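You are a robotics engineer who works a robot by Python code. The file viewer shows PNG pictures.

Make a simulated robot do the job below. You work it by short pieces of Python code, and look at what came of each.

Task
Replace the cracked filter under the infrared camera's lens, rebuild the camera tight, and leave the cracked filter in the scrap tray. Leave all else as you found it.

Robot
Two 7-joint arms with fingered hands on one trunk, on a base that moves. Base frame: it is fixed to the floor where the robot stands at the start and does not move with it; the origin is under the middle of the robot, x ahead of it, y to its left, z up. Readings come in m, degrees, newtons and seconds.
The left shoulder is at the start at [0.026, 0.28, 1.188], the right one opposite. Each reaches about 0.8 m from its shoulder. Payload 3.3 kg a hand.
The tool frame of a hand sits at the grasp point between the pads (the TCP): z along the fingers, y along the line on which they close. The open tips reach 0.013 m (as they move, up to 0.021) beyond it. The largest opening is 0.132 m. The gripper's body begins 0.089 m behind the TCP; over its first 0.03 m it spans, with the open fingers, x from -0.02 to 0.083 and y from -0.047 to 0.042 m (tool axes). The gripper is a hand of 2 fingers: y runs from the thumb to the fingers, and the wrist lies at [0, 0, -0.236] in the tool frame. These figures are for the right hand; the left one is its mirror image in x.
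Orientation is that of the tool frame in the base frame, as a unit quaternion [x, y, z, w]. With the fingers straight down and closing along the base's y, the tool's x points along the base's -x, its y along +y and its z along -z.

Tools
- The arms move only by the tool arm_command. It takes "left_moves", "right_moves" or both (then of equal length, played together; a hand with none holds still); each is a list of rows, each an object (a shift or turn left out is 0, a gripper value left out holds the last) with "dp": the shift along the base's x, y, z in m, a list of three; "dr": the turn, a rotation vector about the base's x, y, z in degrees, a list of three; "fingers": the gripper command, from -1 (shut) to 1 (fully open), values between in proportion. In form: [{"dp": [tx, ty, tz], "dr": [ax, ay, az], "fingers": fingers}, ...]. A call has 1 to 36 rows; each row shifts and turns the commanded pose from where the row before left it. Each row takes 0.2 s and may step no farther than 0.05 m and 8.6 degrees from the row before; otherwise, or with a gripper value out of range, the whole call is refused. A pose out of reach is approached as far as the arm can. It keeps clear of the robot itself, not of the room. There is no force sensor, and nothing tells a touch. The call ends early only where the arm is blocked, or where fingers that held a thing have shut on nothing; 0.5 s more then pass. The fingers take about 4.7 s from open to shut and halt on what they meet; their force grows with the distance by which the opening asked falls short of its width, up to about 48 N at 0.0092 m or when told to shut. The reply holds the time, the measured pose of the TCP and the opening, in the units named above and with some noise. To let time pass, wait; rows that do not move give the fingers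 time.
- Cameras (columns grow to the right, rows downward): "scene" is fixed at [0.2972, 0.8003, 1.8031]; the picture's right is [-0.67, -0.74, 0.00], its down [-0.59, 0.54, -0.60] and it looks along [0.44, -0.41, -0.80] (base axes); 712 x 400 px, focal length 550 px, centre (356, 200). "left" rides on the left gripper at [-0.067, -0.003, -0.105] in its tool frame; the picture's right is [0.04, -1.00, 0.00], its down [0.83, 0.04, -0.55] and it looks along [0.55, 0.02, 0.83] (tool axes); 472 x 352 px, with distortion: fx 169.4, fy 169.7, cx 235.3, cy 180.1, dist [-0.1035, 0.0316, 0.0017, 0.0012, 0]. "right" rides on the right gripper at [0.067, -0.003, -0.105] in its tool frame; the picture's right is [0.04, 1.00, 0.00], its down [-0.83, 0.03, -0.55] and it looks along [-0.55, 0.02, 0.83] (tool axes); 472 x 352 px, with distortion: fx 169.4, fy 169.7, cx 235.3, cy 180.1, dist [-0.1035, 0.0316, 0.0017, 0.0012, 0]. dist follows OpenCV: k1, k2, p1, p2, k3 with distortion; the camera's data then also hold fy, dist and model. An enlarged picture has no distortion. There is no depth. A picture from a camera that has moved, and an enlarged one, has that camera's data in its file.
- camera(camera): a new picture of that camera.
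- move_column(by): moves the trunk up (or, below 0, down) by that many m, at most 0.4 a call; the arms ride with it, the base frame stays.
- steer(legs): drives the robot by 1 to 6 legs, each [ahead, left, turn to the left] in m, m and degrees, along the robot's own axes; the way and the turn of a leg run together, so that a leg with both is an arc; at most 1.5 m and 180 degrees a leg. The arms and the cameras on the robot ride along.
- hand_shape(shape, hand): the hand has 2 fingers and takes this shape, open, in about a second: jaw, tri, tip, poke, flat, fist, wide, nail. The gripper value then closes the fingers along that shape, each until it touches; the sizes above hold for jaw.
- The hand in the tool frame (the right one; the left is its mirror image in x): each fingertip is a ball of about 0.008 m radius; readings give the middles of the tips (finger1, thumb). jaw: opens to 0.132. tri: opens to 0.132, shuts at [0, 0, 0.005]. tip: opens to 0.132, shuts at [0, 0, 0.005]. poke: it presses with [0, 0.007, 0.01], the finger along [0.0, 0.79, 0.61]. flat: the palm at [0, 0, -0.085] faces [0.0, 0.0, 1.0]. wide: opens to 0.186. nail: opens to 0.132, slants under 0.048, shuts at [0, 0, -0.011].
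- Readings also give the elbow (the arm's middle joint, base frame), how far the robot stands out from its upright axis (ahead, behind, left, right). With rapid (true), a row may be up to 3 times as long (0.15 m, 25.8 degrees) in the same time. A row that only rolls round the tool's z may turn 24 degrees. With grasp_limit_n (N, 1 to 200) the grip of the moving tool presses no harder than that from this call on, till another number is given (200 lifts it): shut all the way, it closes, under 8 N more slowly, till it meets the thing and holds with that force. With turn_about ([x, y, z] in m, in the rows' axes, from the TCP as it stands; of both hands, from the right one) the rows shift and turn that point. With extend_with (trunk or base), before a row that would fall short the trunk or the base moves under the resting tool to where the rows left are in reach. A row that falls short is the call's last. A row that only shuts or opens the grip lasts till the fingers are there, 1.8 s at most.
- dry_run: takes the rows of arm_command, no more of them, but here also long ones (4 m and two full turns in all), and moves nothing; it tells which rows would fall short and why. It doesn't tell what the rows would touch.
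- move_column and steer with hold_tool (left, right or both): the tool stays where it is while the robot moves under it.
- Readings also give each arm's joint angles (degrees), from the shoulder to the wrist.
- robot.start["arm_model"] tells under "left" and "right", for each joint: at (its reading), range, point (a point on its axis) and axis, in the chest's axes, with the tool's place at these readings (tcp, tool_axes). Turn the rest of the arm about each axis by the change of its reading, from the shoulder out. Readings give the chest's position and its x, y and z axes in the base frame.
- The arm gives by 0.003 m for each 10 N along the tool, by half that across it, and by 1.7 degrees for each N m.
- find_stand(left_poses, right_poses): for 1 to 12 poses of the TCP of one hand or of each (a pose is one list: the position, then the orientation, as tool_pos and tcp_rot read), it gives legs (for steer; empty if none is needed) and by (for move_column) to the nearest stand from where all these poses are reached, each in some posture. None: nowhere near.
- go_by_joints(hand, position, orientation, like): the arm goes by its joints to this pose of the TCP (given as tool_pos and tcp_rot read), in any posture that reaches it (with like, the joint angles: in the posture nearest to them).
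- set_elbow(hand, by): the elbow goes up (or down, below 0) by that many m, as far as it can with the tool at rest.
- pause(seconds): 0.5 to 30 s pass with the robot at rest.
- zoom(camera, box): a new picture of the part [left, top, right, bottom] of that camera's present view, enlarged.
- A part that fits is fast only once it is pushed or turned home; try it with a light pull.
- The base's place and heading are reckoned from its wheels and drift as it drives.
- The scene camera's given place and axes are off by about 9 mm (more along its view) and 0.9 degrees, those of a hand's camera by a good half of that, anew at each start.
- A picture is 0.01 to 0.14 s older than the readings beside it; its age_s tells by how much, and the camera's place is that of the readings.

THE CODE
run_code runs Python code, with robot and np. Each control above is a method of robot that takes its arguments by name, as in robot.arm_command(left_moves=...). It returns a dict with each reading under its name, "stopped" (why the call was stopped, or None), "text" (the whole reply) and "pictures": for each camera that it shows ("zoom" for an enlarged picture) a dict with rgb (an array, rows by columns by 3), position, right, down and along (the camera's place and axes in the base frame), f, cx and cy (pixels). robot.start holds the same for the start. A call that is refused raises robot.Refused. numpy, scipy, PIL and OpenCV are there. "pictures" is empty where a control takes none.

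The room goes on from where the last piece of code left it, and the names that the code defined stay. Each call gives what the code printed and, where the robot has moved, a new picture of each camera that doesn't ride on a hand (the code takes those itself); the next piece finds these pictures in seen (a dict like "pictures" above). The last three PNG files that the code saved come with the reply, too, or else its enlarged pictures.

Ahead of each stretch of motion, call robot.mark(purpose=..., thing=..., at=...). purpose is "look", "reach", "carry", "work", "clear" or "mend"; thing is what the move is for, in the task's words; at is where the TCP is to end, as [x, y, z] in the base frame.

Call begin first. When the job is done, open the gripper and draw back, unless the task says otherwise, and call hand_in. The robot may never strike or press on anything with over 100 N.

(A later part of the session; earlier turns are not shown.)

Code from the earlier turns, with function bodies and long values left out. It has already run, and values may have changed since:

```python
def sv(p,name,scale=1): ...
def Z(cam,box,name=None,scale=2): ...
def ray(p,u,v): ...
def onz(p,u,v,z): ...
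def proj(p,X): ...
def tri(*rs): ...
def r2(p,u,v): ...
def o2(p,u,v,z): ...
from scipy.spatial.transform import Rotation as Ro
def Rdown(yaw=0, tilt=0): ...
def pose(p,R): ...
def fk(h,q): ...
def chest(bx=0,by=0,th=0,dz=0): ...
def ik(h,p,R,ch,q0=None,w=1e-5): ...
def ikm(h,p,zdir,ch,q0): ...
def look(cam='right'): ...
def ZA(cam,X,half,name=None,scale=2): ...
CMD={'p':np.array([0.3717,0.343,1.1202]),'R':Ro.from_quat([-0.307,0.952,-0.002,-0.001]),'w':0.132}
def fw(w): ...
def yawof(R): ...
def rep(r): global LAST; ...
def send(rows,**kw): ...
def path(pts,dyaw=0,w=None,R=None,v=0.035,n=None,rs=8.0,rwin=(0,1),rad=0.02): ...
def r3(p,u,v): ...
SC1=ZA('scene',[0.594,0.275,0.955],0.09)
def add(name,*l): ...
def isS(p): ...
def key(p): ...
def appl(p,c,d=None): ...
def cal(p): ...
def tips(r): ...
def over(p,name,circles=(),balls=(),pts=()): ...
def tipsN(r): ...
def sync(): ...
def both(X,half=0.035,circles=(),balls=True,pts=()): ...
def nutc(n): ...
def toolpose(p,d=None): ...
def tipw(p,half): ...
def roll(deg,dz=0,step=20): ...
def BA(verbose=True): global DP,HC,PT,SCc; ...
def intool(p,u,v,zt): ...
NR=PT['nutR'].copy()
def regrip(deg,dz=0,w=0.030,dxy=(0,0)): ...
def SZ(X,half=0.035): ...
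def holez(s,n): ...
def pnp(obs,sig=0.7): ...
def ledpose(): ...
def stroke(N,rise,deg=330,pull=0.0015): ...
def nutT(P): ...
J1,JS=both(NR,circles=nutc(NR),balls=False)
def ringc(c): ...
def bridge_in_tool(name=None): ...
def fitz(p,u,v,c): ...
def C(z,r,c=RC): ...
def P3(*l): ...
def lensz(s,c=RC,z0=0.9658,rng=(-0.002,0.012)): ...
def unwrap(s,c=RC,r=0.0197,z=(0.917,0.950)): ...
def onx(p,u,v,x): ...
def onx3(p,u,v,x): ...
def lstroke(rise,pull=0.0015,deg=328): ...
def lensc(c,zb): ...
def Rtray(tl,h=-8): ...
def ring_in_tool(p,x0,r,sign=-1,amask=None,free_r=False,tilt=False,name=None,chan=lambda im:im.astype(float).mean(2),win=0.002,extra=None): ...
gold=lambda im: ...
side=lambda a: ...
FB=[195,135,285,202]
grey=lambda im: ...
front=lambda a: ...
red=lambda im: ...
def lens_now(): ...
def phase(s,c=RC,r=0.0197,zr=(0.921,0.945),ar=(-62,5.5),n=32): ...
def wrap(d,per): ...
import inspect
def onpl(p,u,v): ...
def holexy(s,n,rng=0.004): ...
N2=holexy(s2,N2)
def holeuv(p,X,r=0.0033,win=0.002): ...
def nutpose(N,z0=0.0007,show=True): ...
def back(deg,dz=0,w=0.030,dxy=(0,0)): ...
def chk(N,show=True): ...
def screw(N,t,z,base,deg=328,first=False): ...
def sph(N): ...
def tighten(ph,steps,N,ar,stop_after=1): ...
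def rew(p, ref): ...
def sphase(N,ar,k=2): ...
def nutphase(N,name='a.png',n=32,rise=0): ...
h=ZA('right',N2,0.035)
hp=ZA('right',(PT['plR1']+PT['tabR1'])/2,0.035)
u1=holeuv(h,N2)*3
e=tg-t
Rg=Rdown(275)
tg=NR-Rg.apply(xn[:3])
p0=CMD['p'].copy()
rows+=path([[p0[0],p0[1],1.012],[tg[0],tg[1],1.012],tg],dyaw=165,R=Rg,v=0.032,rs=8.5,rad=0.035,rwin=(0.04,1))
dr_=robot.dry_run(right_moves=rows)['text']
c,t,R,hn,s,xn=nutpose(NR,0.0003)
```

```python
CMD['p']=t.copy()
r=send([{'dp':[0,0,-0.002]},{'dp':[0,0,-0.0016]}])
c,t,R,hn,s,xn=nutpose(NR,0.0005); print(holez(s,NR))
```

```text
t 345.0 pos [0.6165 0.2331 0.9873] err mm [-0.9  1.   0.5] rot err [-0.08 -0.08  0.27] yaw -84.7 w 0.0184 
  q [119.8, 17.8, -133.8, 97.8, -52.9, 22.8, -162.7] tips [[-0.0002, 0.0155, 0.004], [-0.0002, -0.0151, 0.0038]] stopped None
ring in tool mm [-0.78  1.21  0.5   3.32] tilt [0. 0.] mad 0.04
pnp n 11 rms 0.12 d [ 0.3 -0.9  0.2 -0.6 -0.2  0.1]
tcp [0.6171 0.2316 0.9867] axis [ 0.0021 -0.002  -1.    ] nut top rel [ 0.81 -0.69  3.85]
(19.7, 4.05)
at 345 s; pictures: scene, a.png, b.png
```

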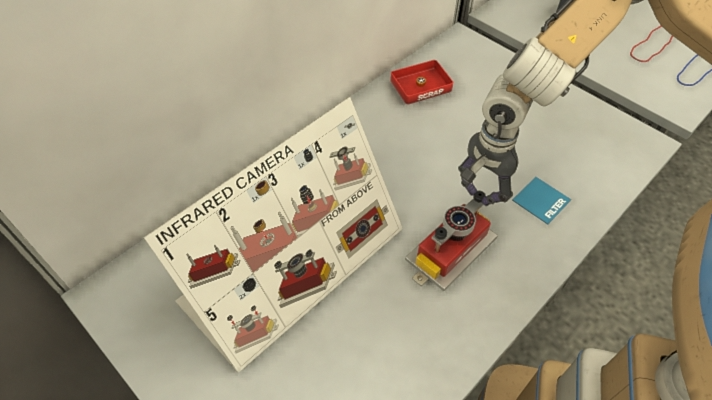

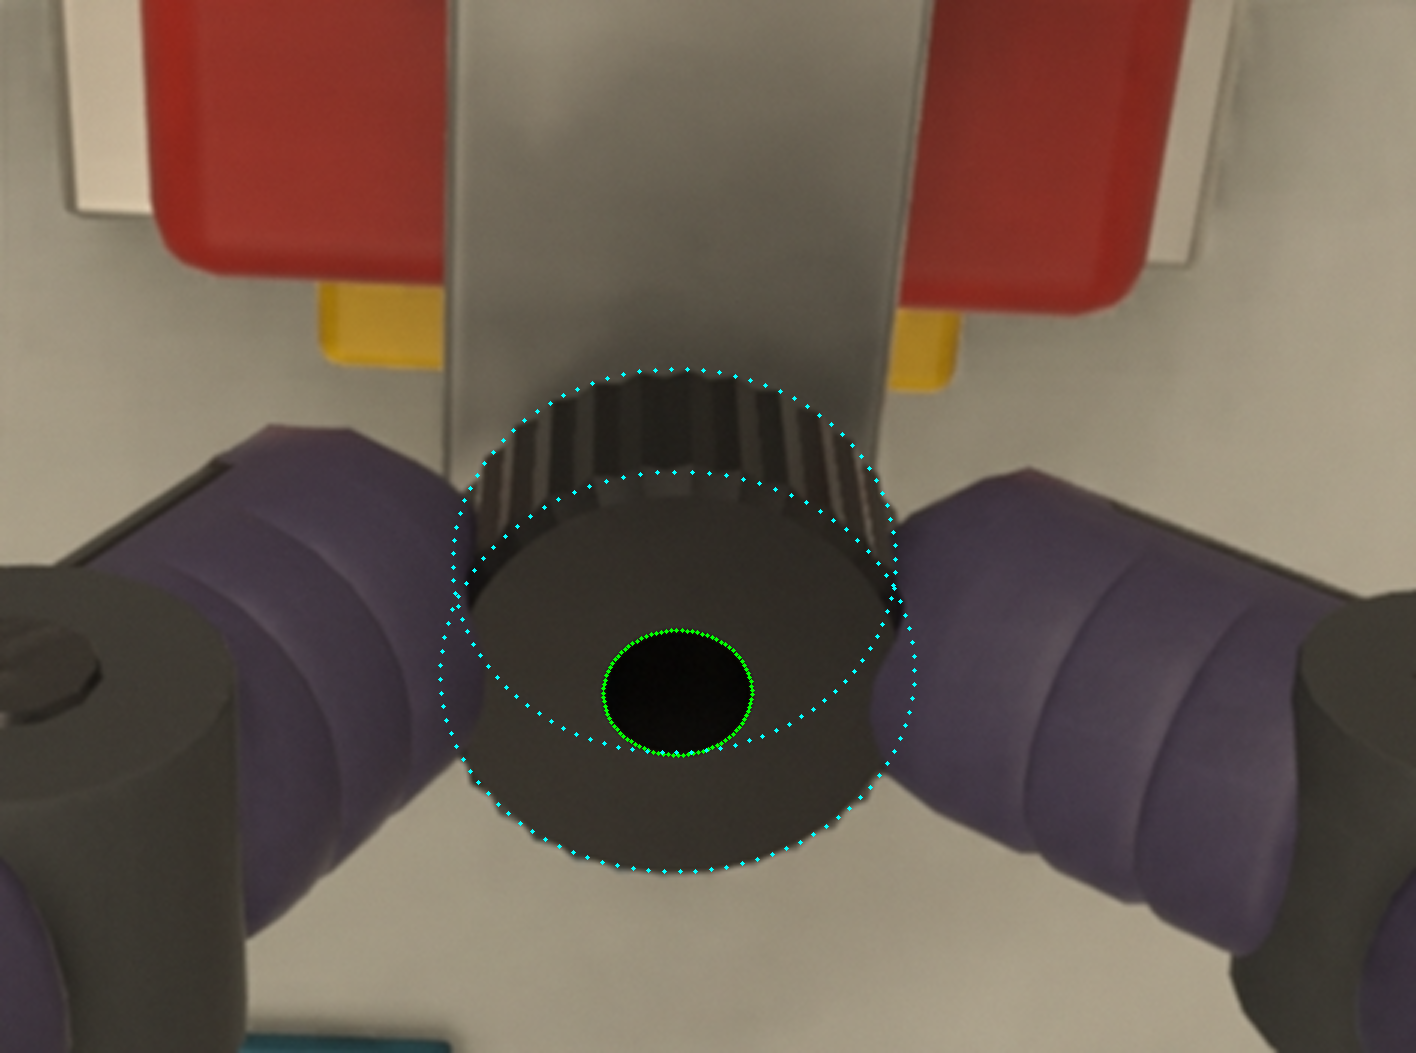

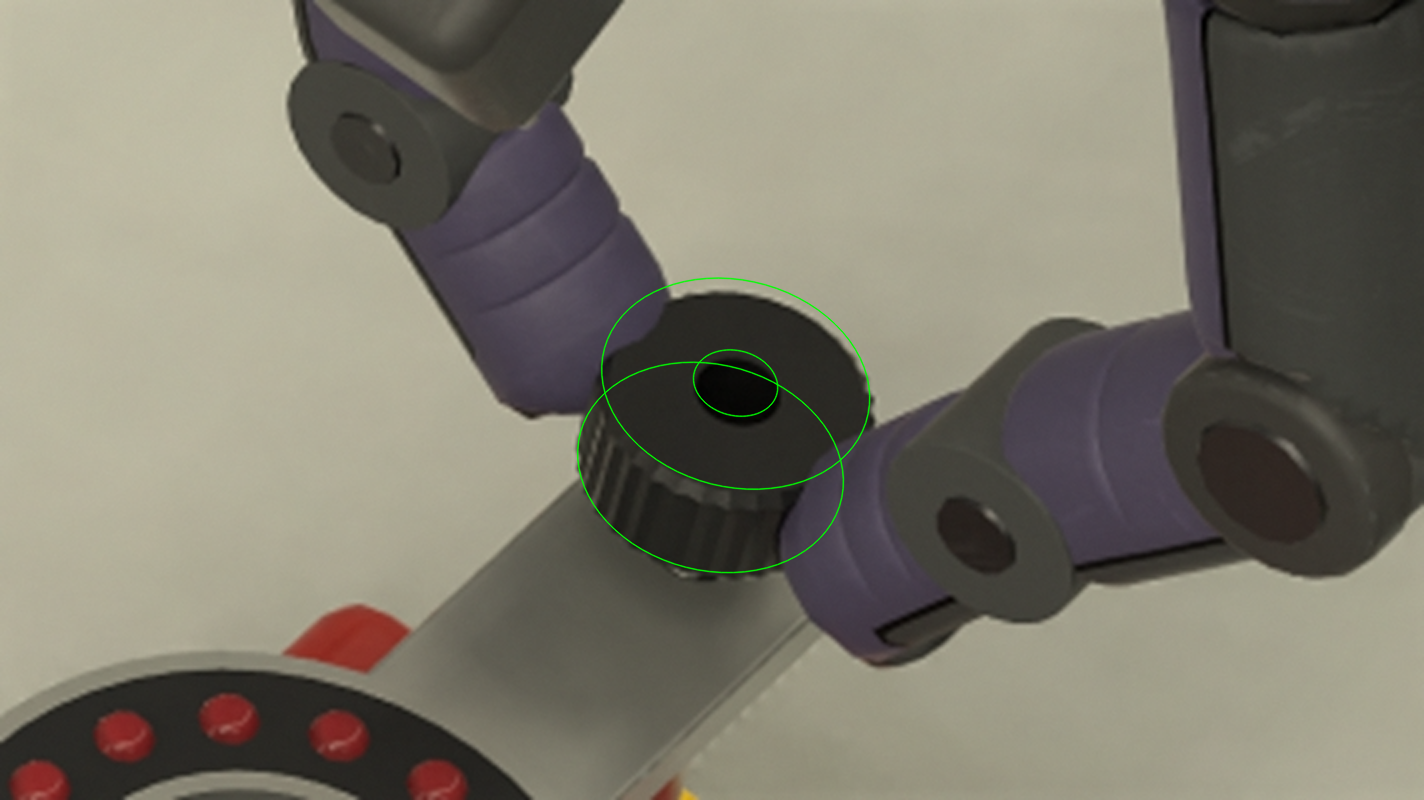

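```python
robot.mark(purpose='work',thing='thumb nut',at=(NR+[0,0,0.0005]).tolist())
rows=[{'dp':[0,0,-0.0006],'dr':[0,0,-8]}]+roll(-320,-0.001,step=20)
off=CMD['R'].apply([-0.0003,0.0006,0])
for w in rows:
    o2_=Ro.from_rotvec(w['dr'],degrees=True).apply(off); w['dp']=(np.array(w['dp'])-(o2_-off)).tolist(); off=o2_
r=send(rows,grasp_limit_n=30)
t,R,s,z=chk(NR)
```

```text
t 348.7 pos [0.6163 0.2311 0.9858] err mm [-1.  -0.6  0.6] rot err [-0.36 -0.21  0.28] yaw -52.7 w 0.0188 
  q [108.5, 23.4, -113.7, 93.8, -72.9, 15.0, 157.8] tips [[-0.0002, 0.0155, 0.004], [-0.0002, -0.0151, 0.0038]] stopped None
pnp n 11 rms 0.19 d [ 0.3 -1.8  0.  -0.9 -0.1  0.5]
== tcp rel [-0.92 -0.5   2.72] rise 17.4 3.15
at 349 s; pictures: scene, b.png
```

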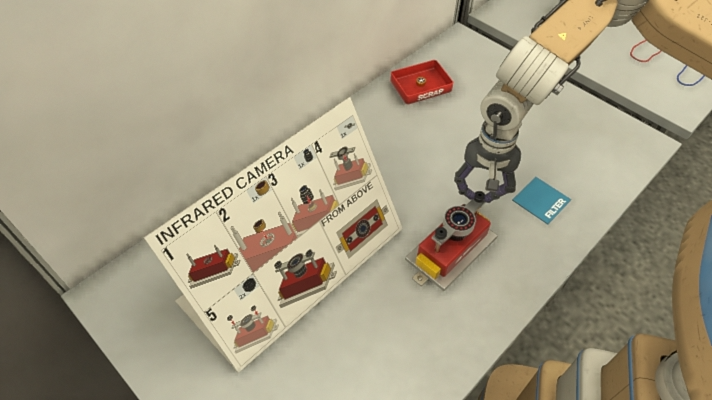

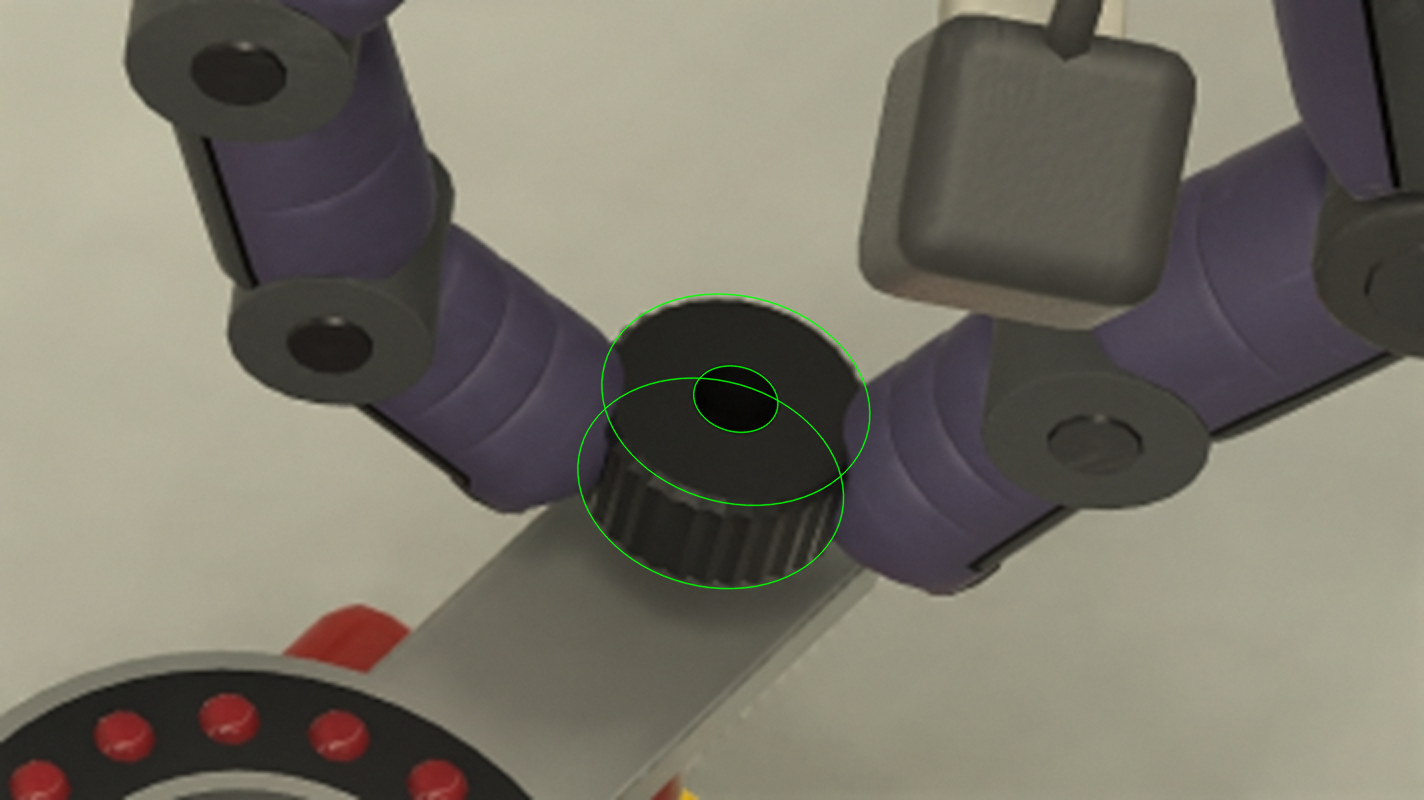

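```python
r=send(back(328,0.0009,dxy=(0.0004,0.0002))); t,R,s,z=chk(NR)
for i in range(3):
    z0=z
    r=screw(NR,t,z,0.05); t,R,s,z=chk(NR)
    if r['stopped'] or abs(z0-z-0.91)>0.2: break
p,xn=nutphase(NR,rise=(z-0.05)/1000)
for ar in ((5,65),(-65,-10)):
    print(ar,[np.round(phase(p,NR,0.0105,(NR[2]-0.009,NR[2]-0.002),ar,32),2) for p in (SC1,JS,s)])
```

```text
t 352.8 pos [0.6163 0.2323 0.9849] err mm [-1.4  0.4 -1.2] rot err [-0.32 -0.18  0.51] yaw -84.5 w 0.0299 
  q [118.2, 18.4, -131.3, 97.3, -55.7, 21.9, -163.7] tips [[-0.0003, 0.0228, 0.0051], [0.0002, -0.0235, 0.0042]] stopped None
pnp n 11 rms 0.17 d [-1.2 -1.7 -0.1 -0.8  0.6 -1.5]
== tcp rel [-1.71  0.08  3.39] rise 19.3 3.15
t 360.9 pos [0.6179 0.2331 0.9857] err mm [-0.7  1.2  0.5] rot err [-0.08  0.08  0.75] yaw -84.2 w 0.0311 
  q [118.6, 18.3, -132.4, 97.0, -54.4, 22.4, -164.1] tips [[-0.0003, 0.0228, 0.0051], [-0.0005, -0.0237, 0.0054]] stopped None
pnp n 11 rms 0.13 d [ 0.8  0.3  0.4  0.1 -0.6  0.5]
== tcp rel [0.25 0.42 2.12] rise 18.7 2.25
t 368.8 pos [0.616  0.2322 0.9831] err mm [-2.5  0.5 -1.5] rot err [-0.17  0.15  0.75] yaw -84.2 w 0.0308 
  q [118.7, 18.2, -132.8, 97.3, -53.9, 22.2, -163.8] tips [[-0.0003, 0.0228, 0.0051], [0.0001, -0.0236, 0.0039]] stopped None
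pnp n 11 rms 0.14 d [ 0.4 -0.7  0.8 -0.5 -0.3  0.4]
== tcp rel [-0.66 -0.12 -0.24] rise 17.4 1.3
t 376.9 pos [0.6164 0.2326 0.9833] err mm [-2.4  0.9 -1.3] rot err [-0.32 -0.18  0.59] yaw -84.4 w 0.0302 
  q [116.9, 18.9, -130.1, 96.4, -57.0, 21.2, -164.9] tips [[0.0005, 0.0226, 0.0051], [0.0, -0.0234, 0.0052]] stopped None
pnp n 11 rms 0.16 d [ 0.2  0.1 -0.5  0.1 -0.1  0.7]
== tcp rel [-0.26  0.17  0.15] rise 15.1 0.4
nut [-0.86  1.02 -0.18  3.34] led [-0.21  0.24 -0.18] phase side/far/near [-0.95  1.48 -0.63  1.48 -0.43  1.95]
(5, 65) [array([2.11, 3.15]), array([1.9 , 4.75]), array([-2.1 ,  4.38])]
(-65, -10) [array([5.37, 2.94]), array([4.53, 3.93]), array([0.37, 4.99])]
at 377 s; pictures: scene, b.png, a.png
```

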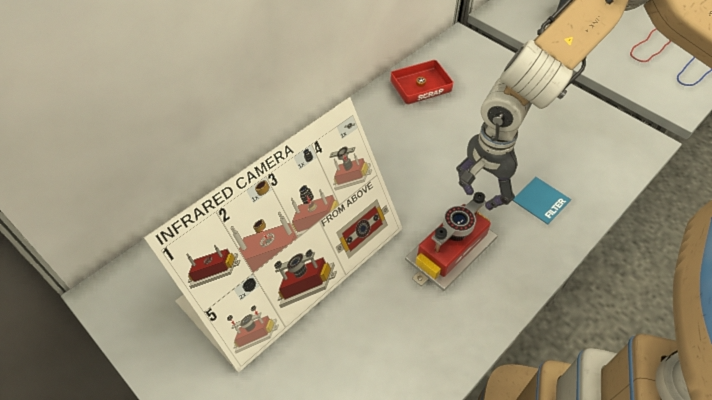

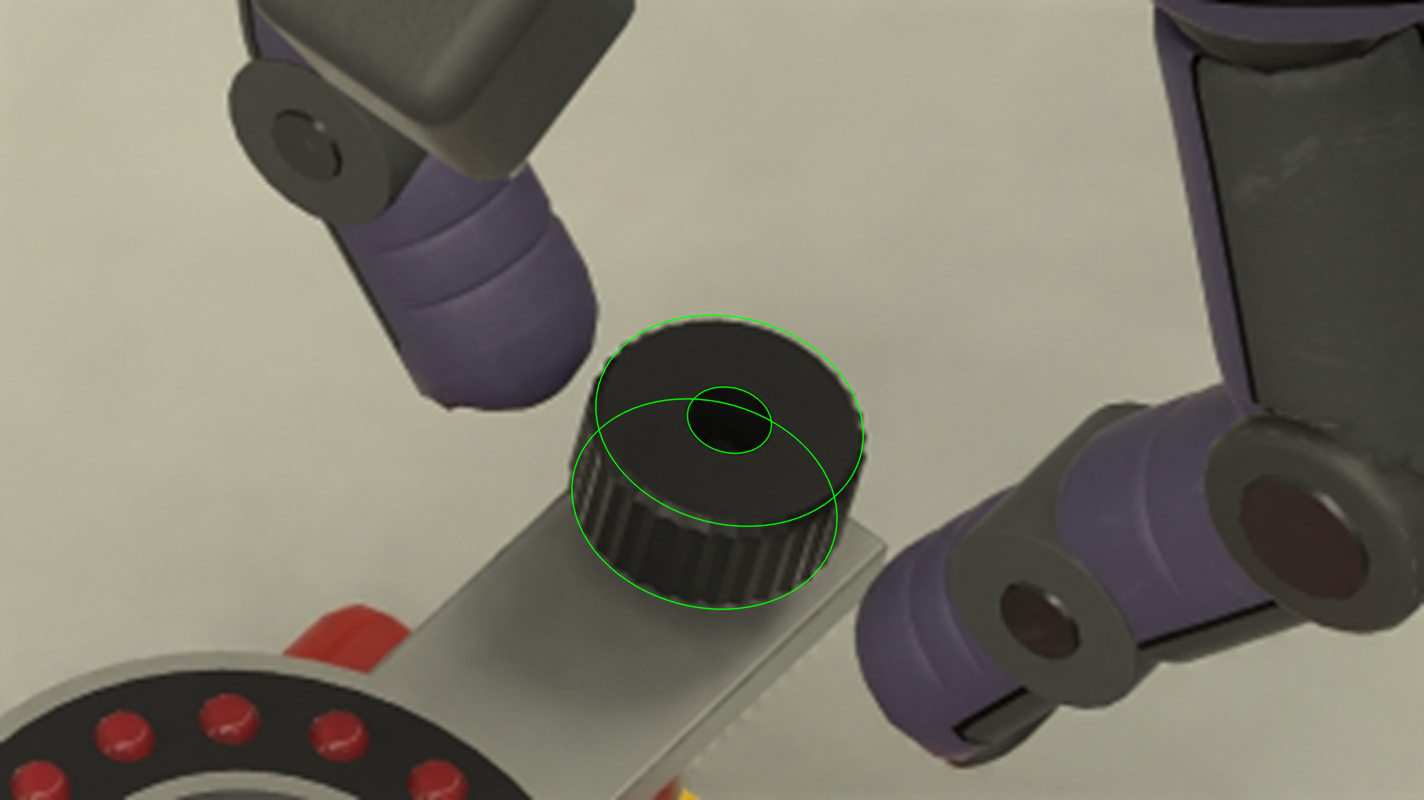

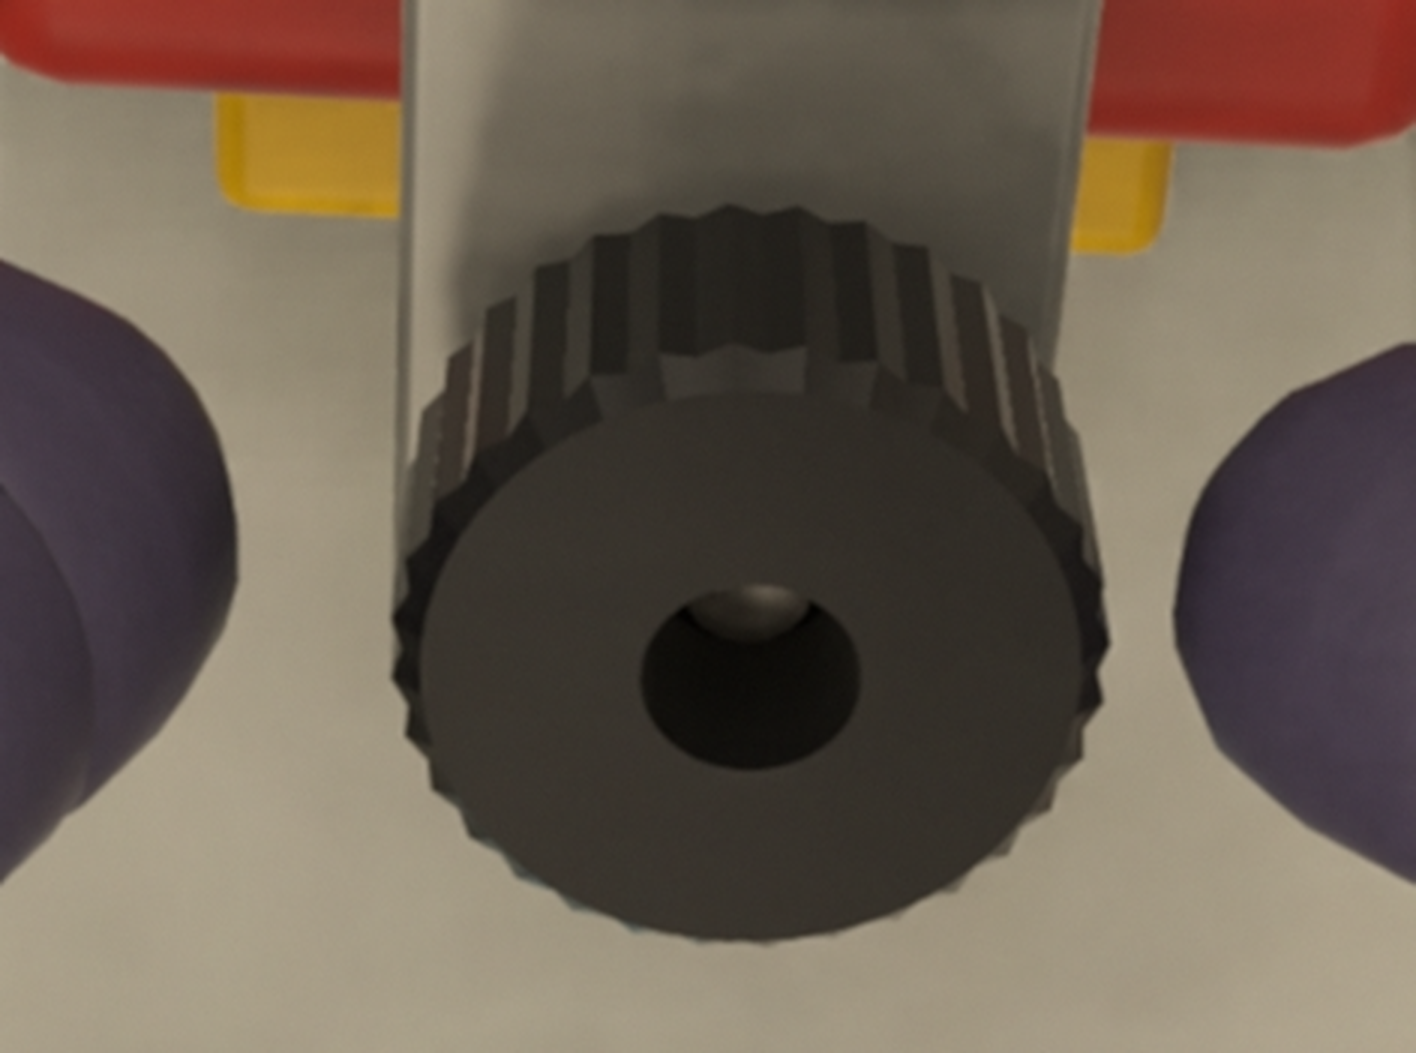

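```python
d=CMD['R'].apply(xn[:3]-[0.0001,0.0008,0.0003]); print(d)
r=send([{'dp':d.tolist()},{'fingers':-1}],grasp_limit_n=45)
ph,xn=nutphase(NR,name='c.png',rise=0.0003)
r=send(roll(-176,-0.0004,step=22))
ph2,xn=nutphase(NR); print('slip',(ph[::2]-ph2[::2]+1.6)%11.25-1.6); ph=ph2
t,R,s,z=chk(NR)
```

```text
[ 0.0003 -0.0009  0.0005]
t 378.3 pos [0.6173 0.2318 0.9816] err mm [-1.8  1.  -3.5] rot err [-0.48 -0.18  0.35] yaw -84.6 w 0.0171 
  q [116.9, 18.9, -130.1, 96.4, -57.0, 21.2, -164.8] tips [[-0.0001, 0.0151, 0.0041], [-0.0006, -0.0146, 0.0042]] stopped None
nut [-0.09  0.63 -1.03  3.34] led [ 0.5  -0.1  -1.03] phase side/far/near [1.52 1.38 1.85 1.4  2.19 1.9 ]
t 380.4 pos [0.6173 0.2326 0.9807] err mm [-1.8  1.8 -4. ] rot err [0.22 0.26 0.08] yaw 99.1 w 0.017 
  q [109.1, 23.7, -115.8, 94.1, -70.4, 15.5, 6.0] tips [[-0.0001, 0.0151, 0.0041], [-0.0006, -0.0146, 0.0042]] stopped None
nut [-0.25  0.74 -1.06  3.33] led [-0.8   1.42 -1.06] phase side/far/near [-0.17  1.28  0.29  4.96  0.62  0.88]
slip [1.6902 1.5565 1.5783]
pnp n 16 rms 0.2 d [ 1.5  0.2  0.4  0.4 -0.5  0.3]
== tcp rel [ 1.52 -0.52 -1.09] rise 12.2 -0.05
at 380 s; pictures: scene, c.png, a.png, b.png
```

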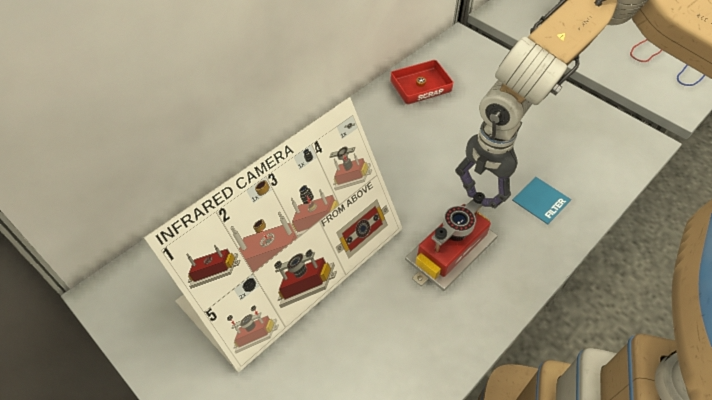

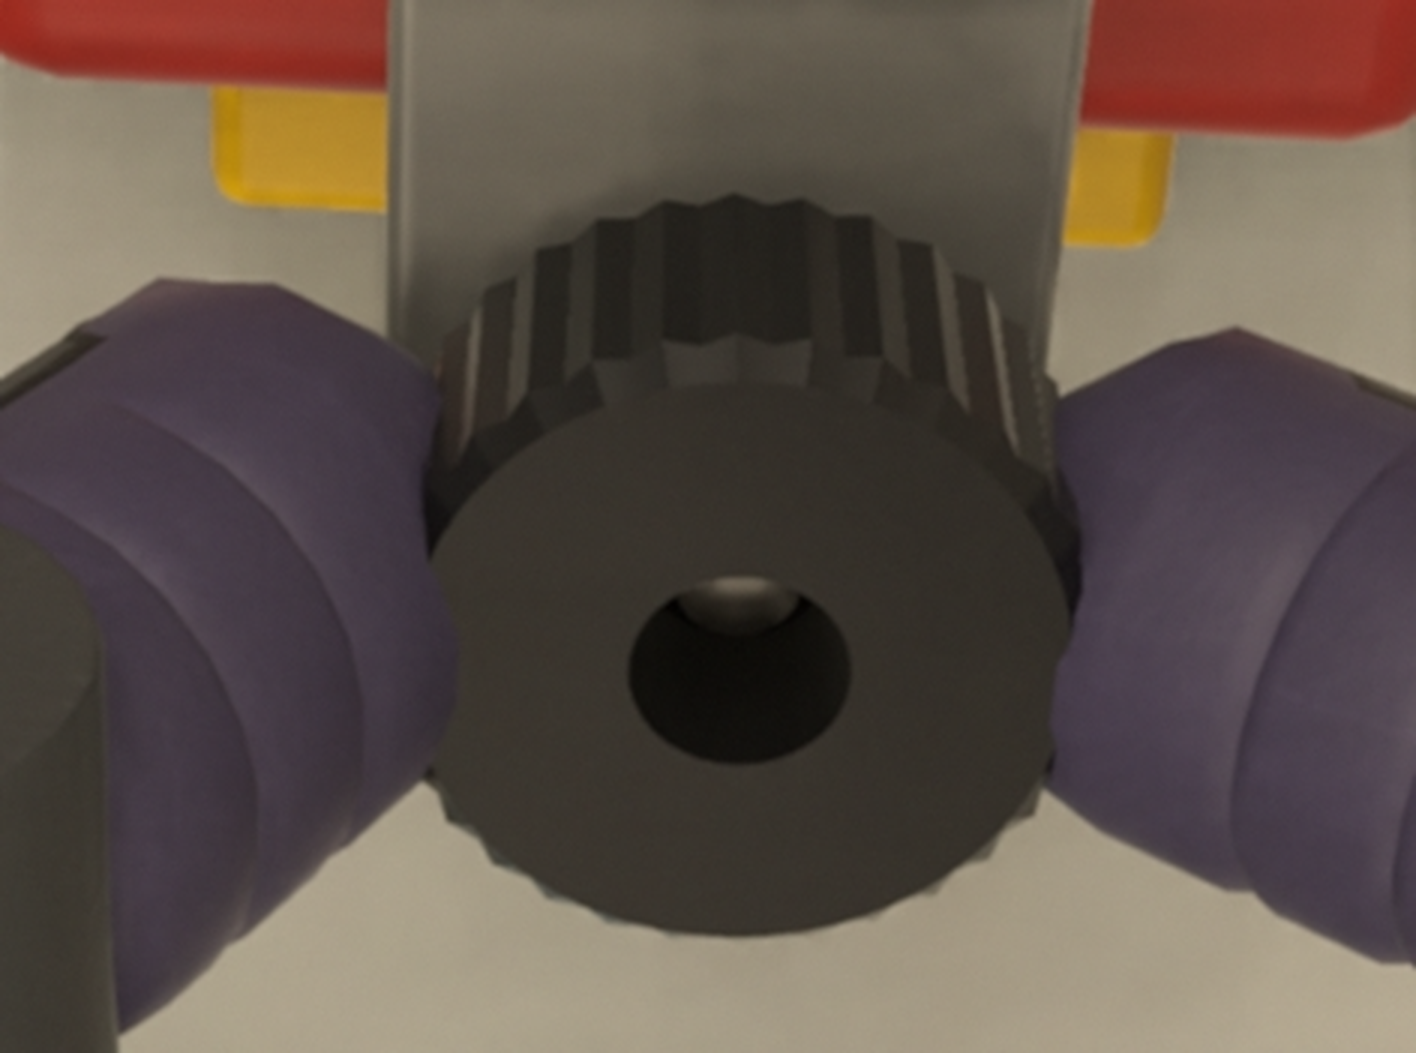

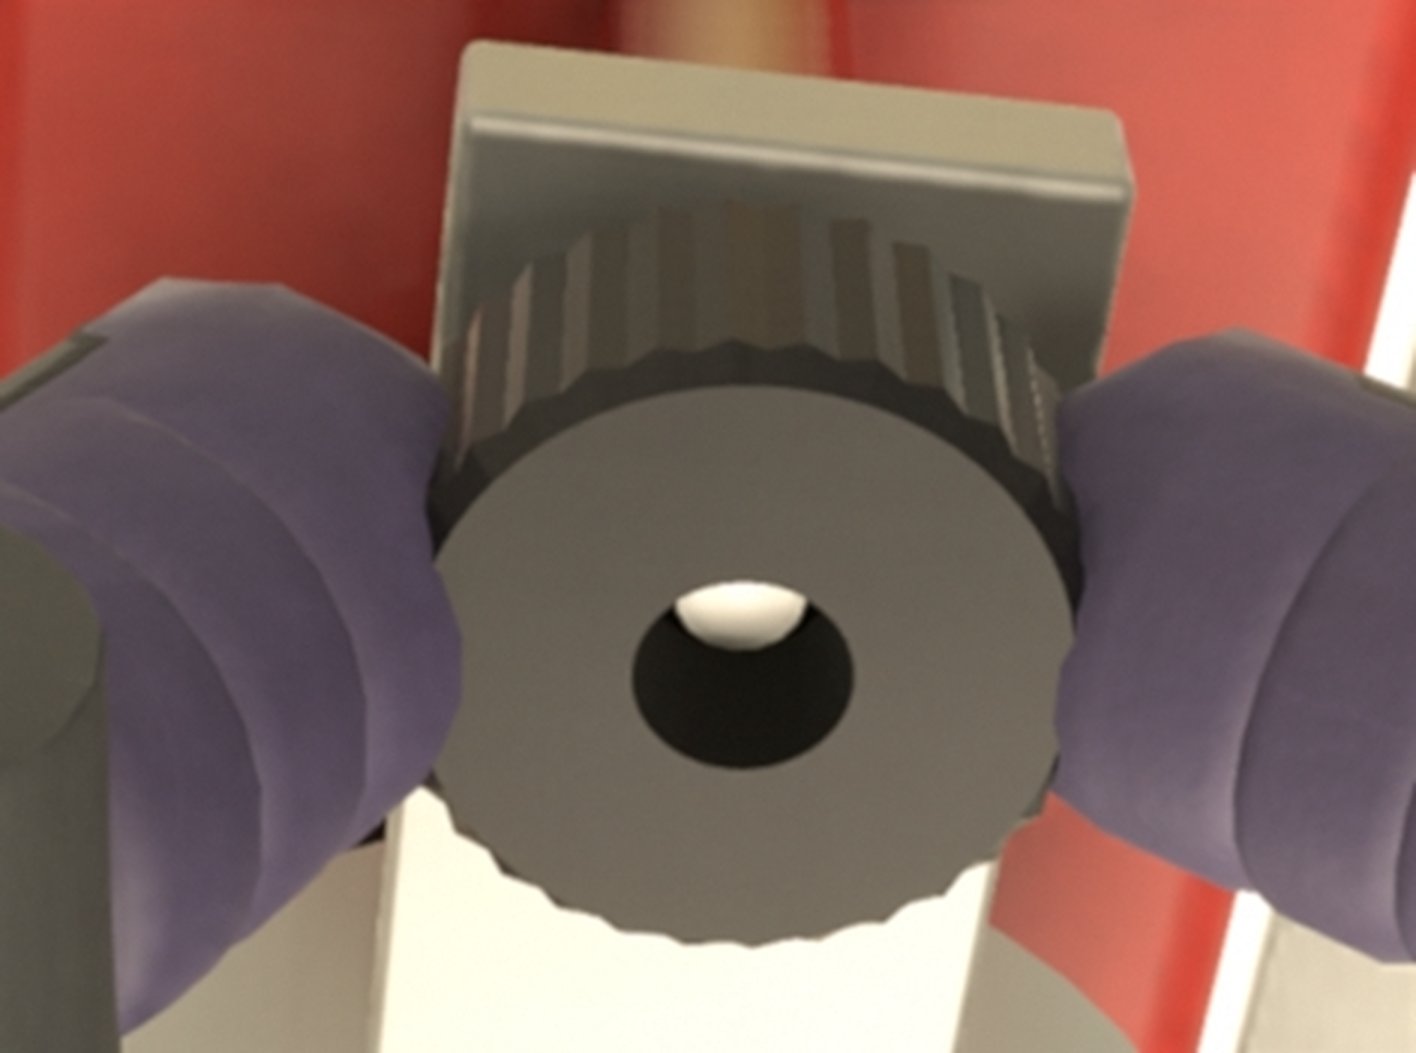

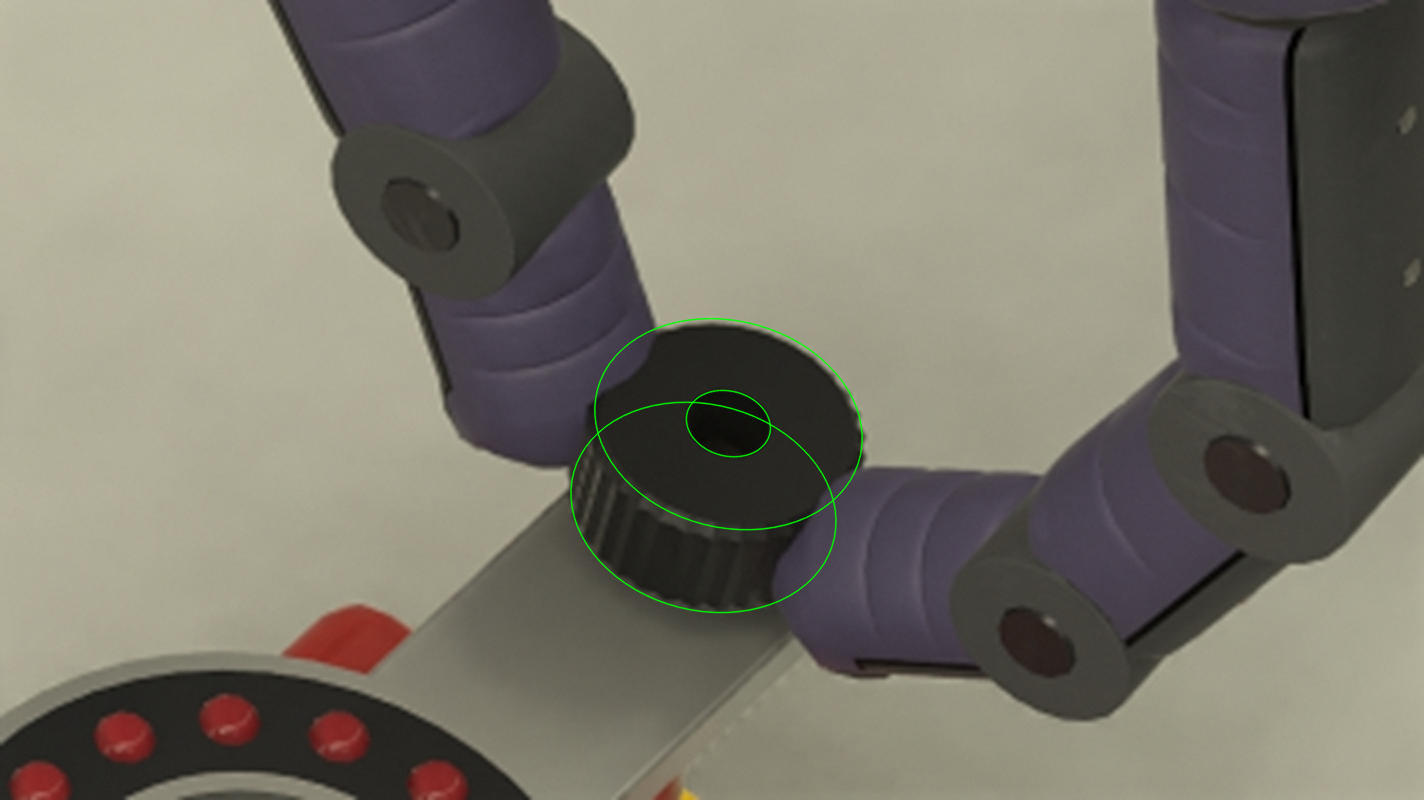

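```python
def tighten(ph,xn0,steps,N):
    tot=0
    for st in steps:
        r=send([{'dr':[0,0,-st/2]}]*2 if st>10 else [{'dr':[0,0,-st]}]); p,xn=nutphase(N)
        sl=(ph[::2]-p[::2]+1.6)%11.25-1.6; slip=np.median(sl); ph=p; tot+=st-slip
        sh=(xn[0]+0.63*xn[2])-(xn0[0]+0.63*xn0[2])
        print('   step',st,'slip',sl.round(2),'nut turned %.1f'%tot,'shift %.2f'%(sh*1000),'scene',np.round(sphase(N,(5,65),1),2),np.round(sphase(N,(-65,-10),1),2))
        if slip>0.45*st or abs(sh)>0.0011 or r['stopped'] or (st>10 and slip>2.5): break
    return ph
xn0=xn.copy()
ph=tighten(ph,xn0,[20,20,16,16,8,8,8,8],NR)
t,R,s,z=chk(NR)
```

```text
t 381.1 pos [0.6174 0.2324 0.9807] err mm [-1.7  1.6 -4. ] rot err [0.18 0.15 0.61] yaw 79.6 w 0.0171 
  q [108.4, 23.9, -114.7, 93.9, -71.4, 15.0, 25.1] tips [[-0.0001, 0.0151, 0.0041], [-0.0006, -0.0146, 0.0042]] stopped None
nut [-0.76  0.98 -1.18  2.77] led [-0.41  1.55 -1.18] phase side/far/near [-2.4   1.6  -0.34  4.38 -1.71  1.03]
   step 20 slip [2.23 0.63 2.32] nut turned 17.8 shift -0.58 scene [0.14 1.32] [-3.84  4.58]
t 382.0 pos [0.6173 0.2322 0.9807] err mm [-1.8  1.4 -4. ] rot err [-0.01  0.26  0.49] yaw 59.5 w 0.0171 
  q [108.5, 23.8, -114.9, 93.9, -71.3, 15.2, 45.2] tips [[-0.0001, 0.0151, 0.0041], [-0.0006, -0.0146, 0.0042]] stopped None
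nut [-0.99  1.04 -0.73  2.79] led [-0.64  1.63 -0.73] phase side/far/near [-5.14  1.75 -1.84  2.71 -4.78  1.56]
   step 20 slip [2.74 1.5  3.07] nut turned 35.0 shift -0.54 scene [1.4  0.06] [1.09 5.05]
pnp n 12 rms 1.07 d [ 1.5 -0.4  1.1 -0.6 -1.9  0.8]
== tcp rel [ 1.08 -1.38 -0.74] rise 12.1 -0.1
at 382 s; pictures: scene, a.png, b.png
```

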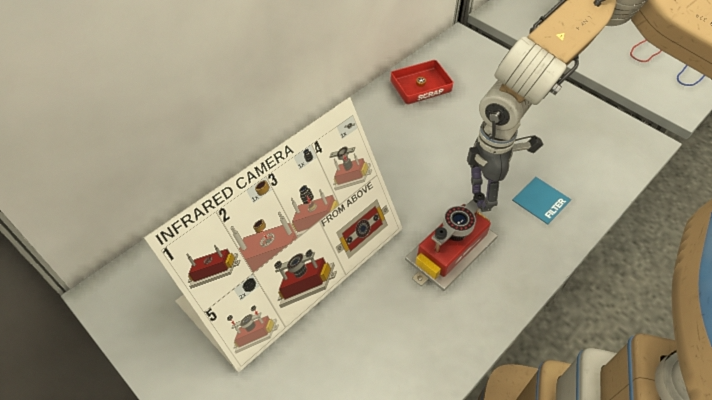

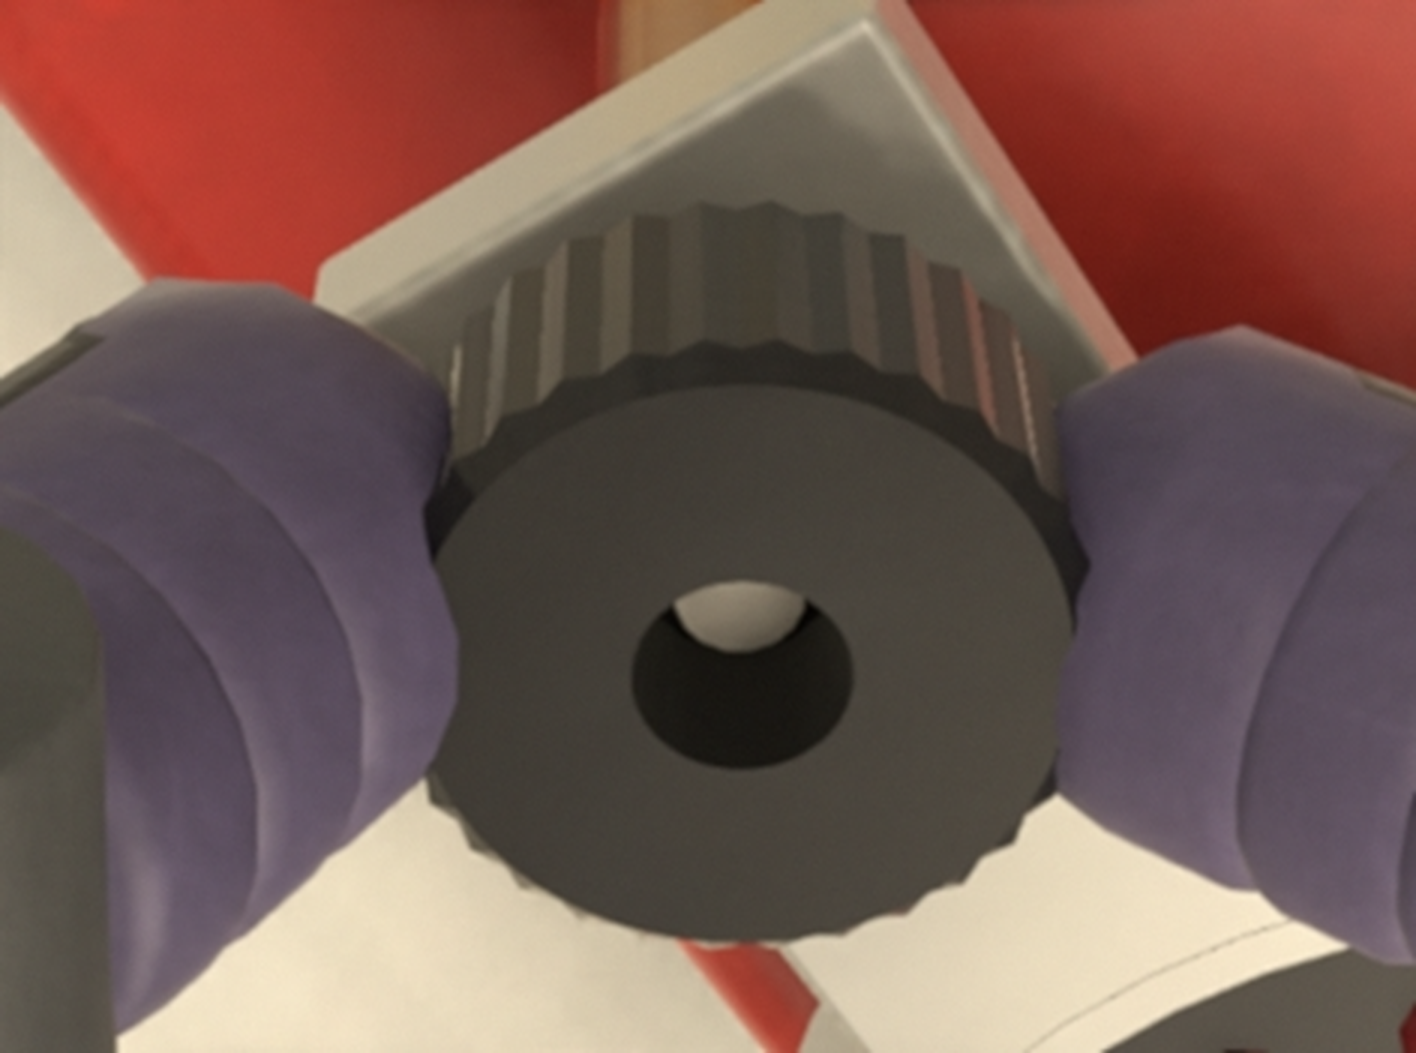

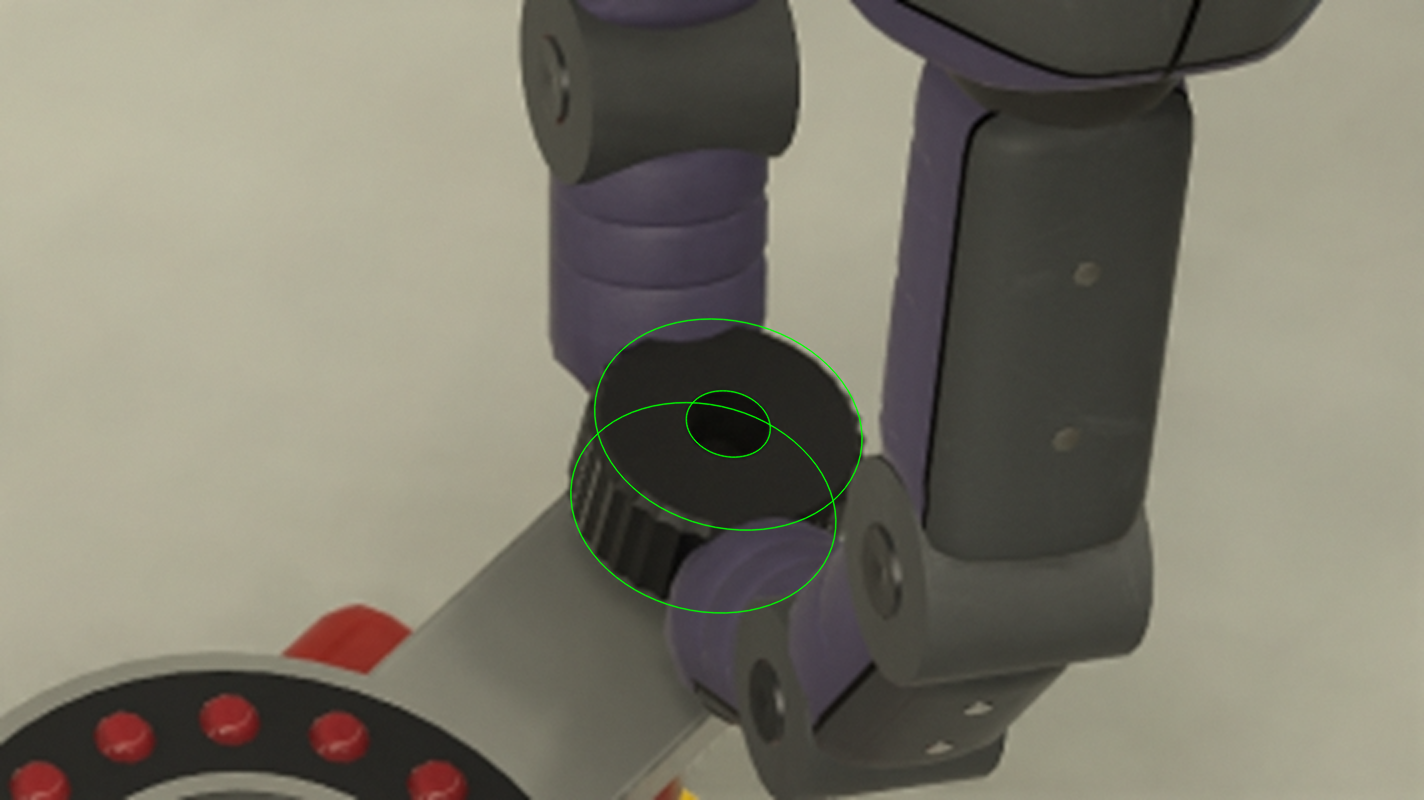

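```python
src=inspect.getsource(nutphase).replace("free_r=True,win=0.0012)","free_r=True,win=0.0012,amask=lambda a:np.cos(a)<0.45)"); exec(src)
ph,xn0=nutphase(NR)
ph=tighten(ph,xn0,[8]*6,NR)
t,R,s,z=chk(NR)
```

```text
nut [-0.45  0.73 -0.74  3.35] led [-0.64  1.63 -0.74] phase side/far/near [-3.23  1.4  -2.65  1.99 -3.18  1.59]
t 382.5 pos [0.6173 0.2322 0.9806] err mm [-1.8  1.4 -4.1] rot err [0.21 0.1  0.7 ] yaw 51.7 w 0.0171 
  q [108.5, 23.9, -114.9, 94.2, -71.1, 14.8, 53.3] tips [[-0.0001, 0.0151, 0.0041], [-0.0006, -0.0146, 0.0042]] stopped None
nut [-0.16  0.71 -1.24  3.33] led [ 0.03  1.5  -1.24] phase side/far/near [-3.34  1.16 -4.07  2.75 -3.39  1.59]
   step 8 slip [0.11 1.42 0.21] nut turned 7.8 shift -0.03 scene [2.07 1.58] [4.81 5.01]
t 383.0 pos [0.6215 0.2338 0.9806] err mm [ 2.4  3.  -4.1] rot err [ 0.4  -0.09  0.69] yaw 43.7 w 0.017 
  q [107.8, 24.3, -113.5, 94.1, -72.2, 14.0, 60.9] tips [[-0.0001, 0.0151, 0.0041], [0.0, -0.0149, 0.0028]] stopped None
nut [ 2.53  0.76 -0.79  3.33] led [ 2.61  1.57 -0.79] phase side/far/near [-0.11  1.09 -0.97  2.47 -0.47  1.35]
   step 8 slip [8.03 8.14 8.33] nut turned 7.6 shift 2.94 scene [2.1  0.39] [4.49 6.43]
pnp n 8 rms 1.8 d [ 1.6 -0.1 -1.3 -0.2 -0.3  0.9]
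== tcp rel [ 3.7   1.87 -2.15] rise 2.4 0.25
at 383 s; pictures: scene, a.png, b.png
```

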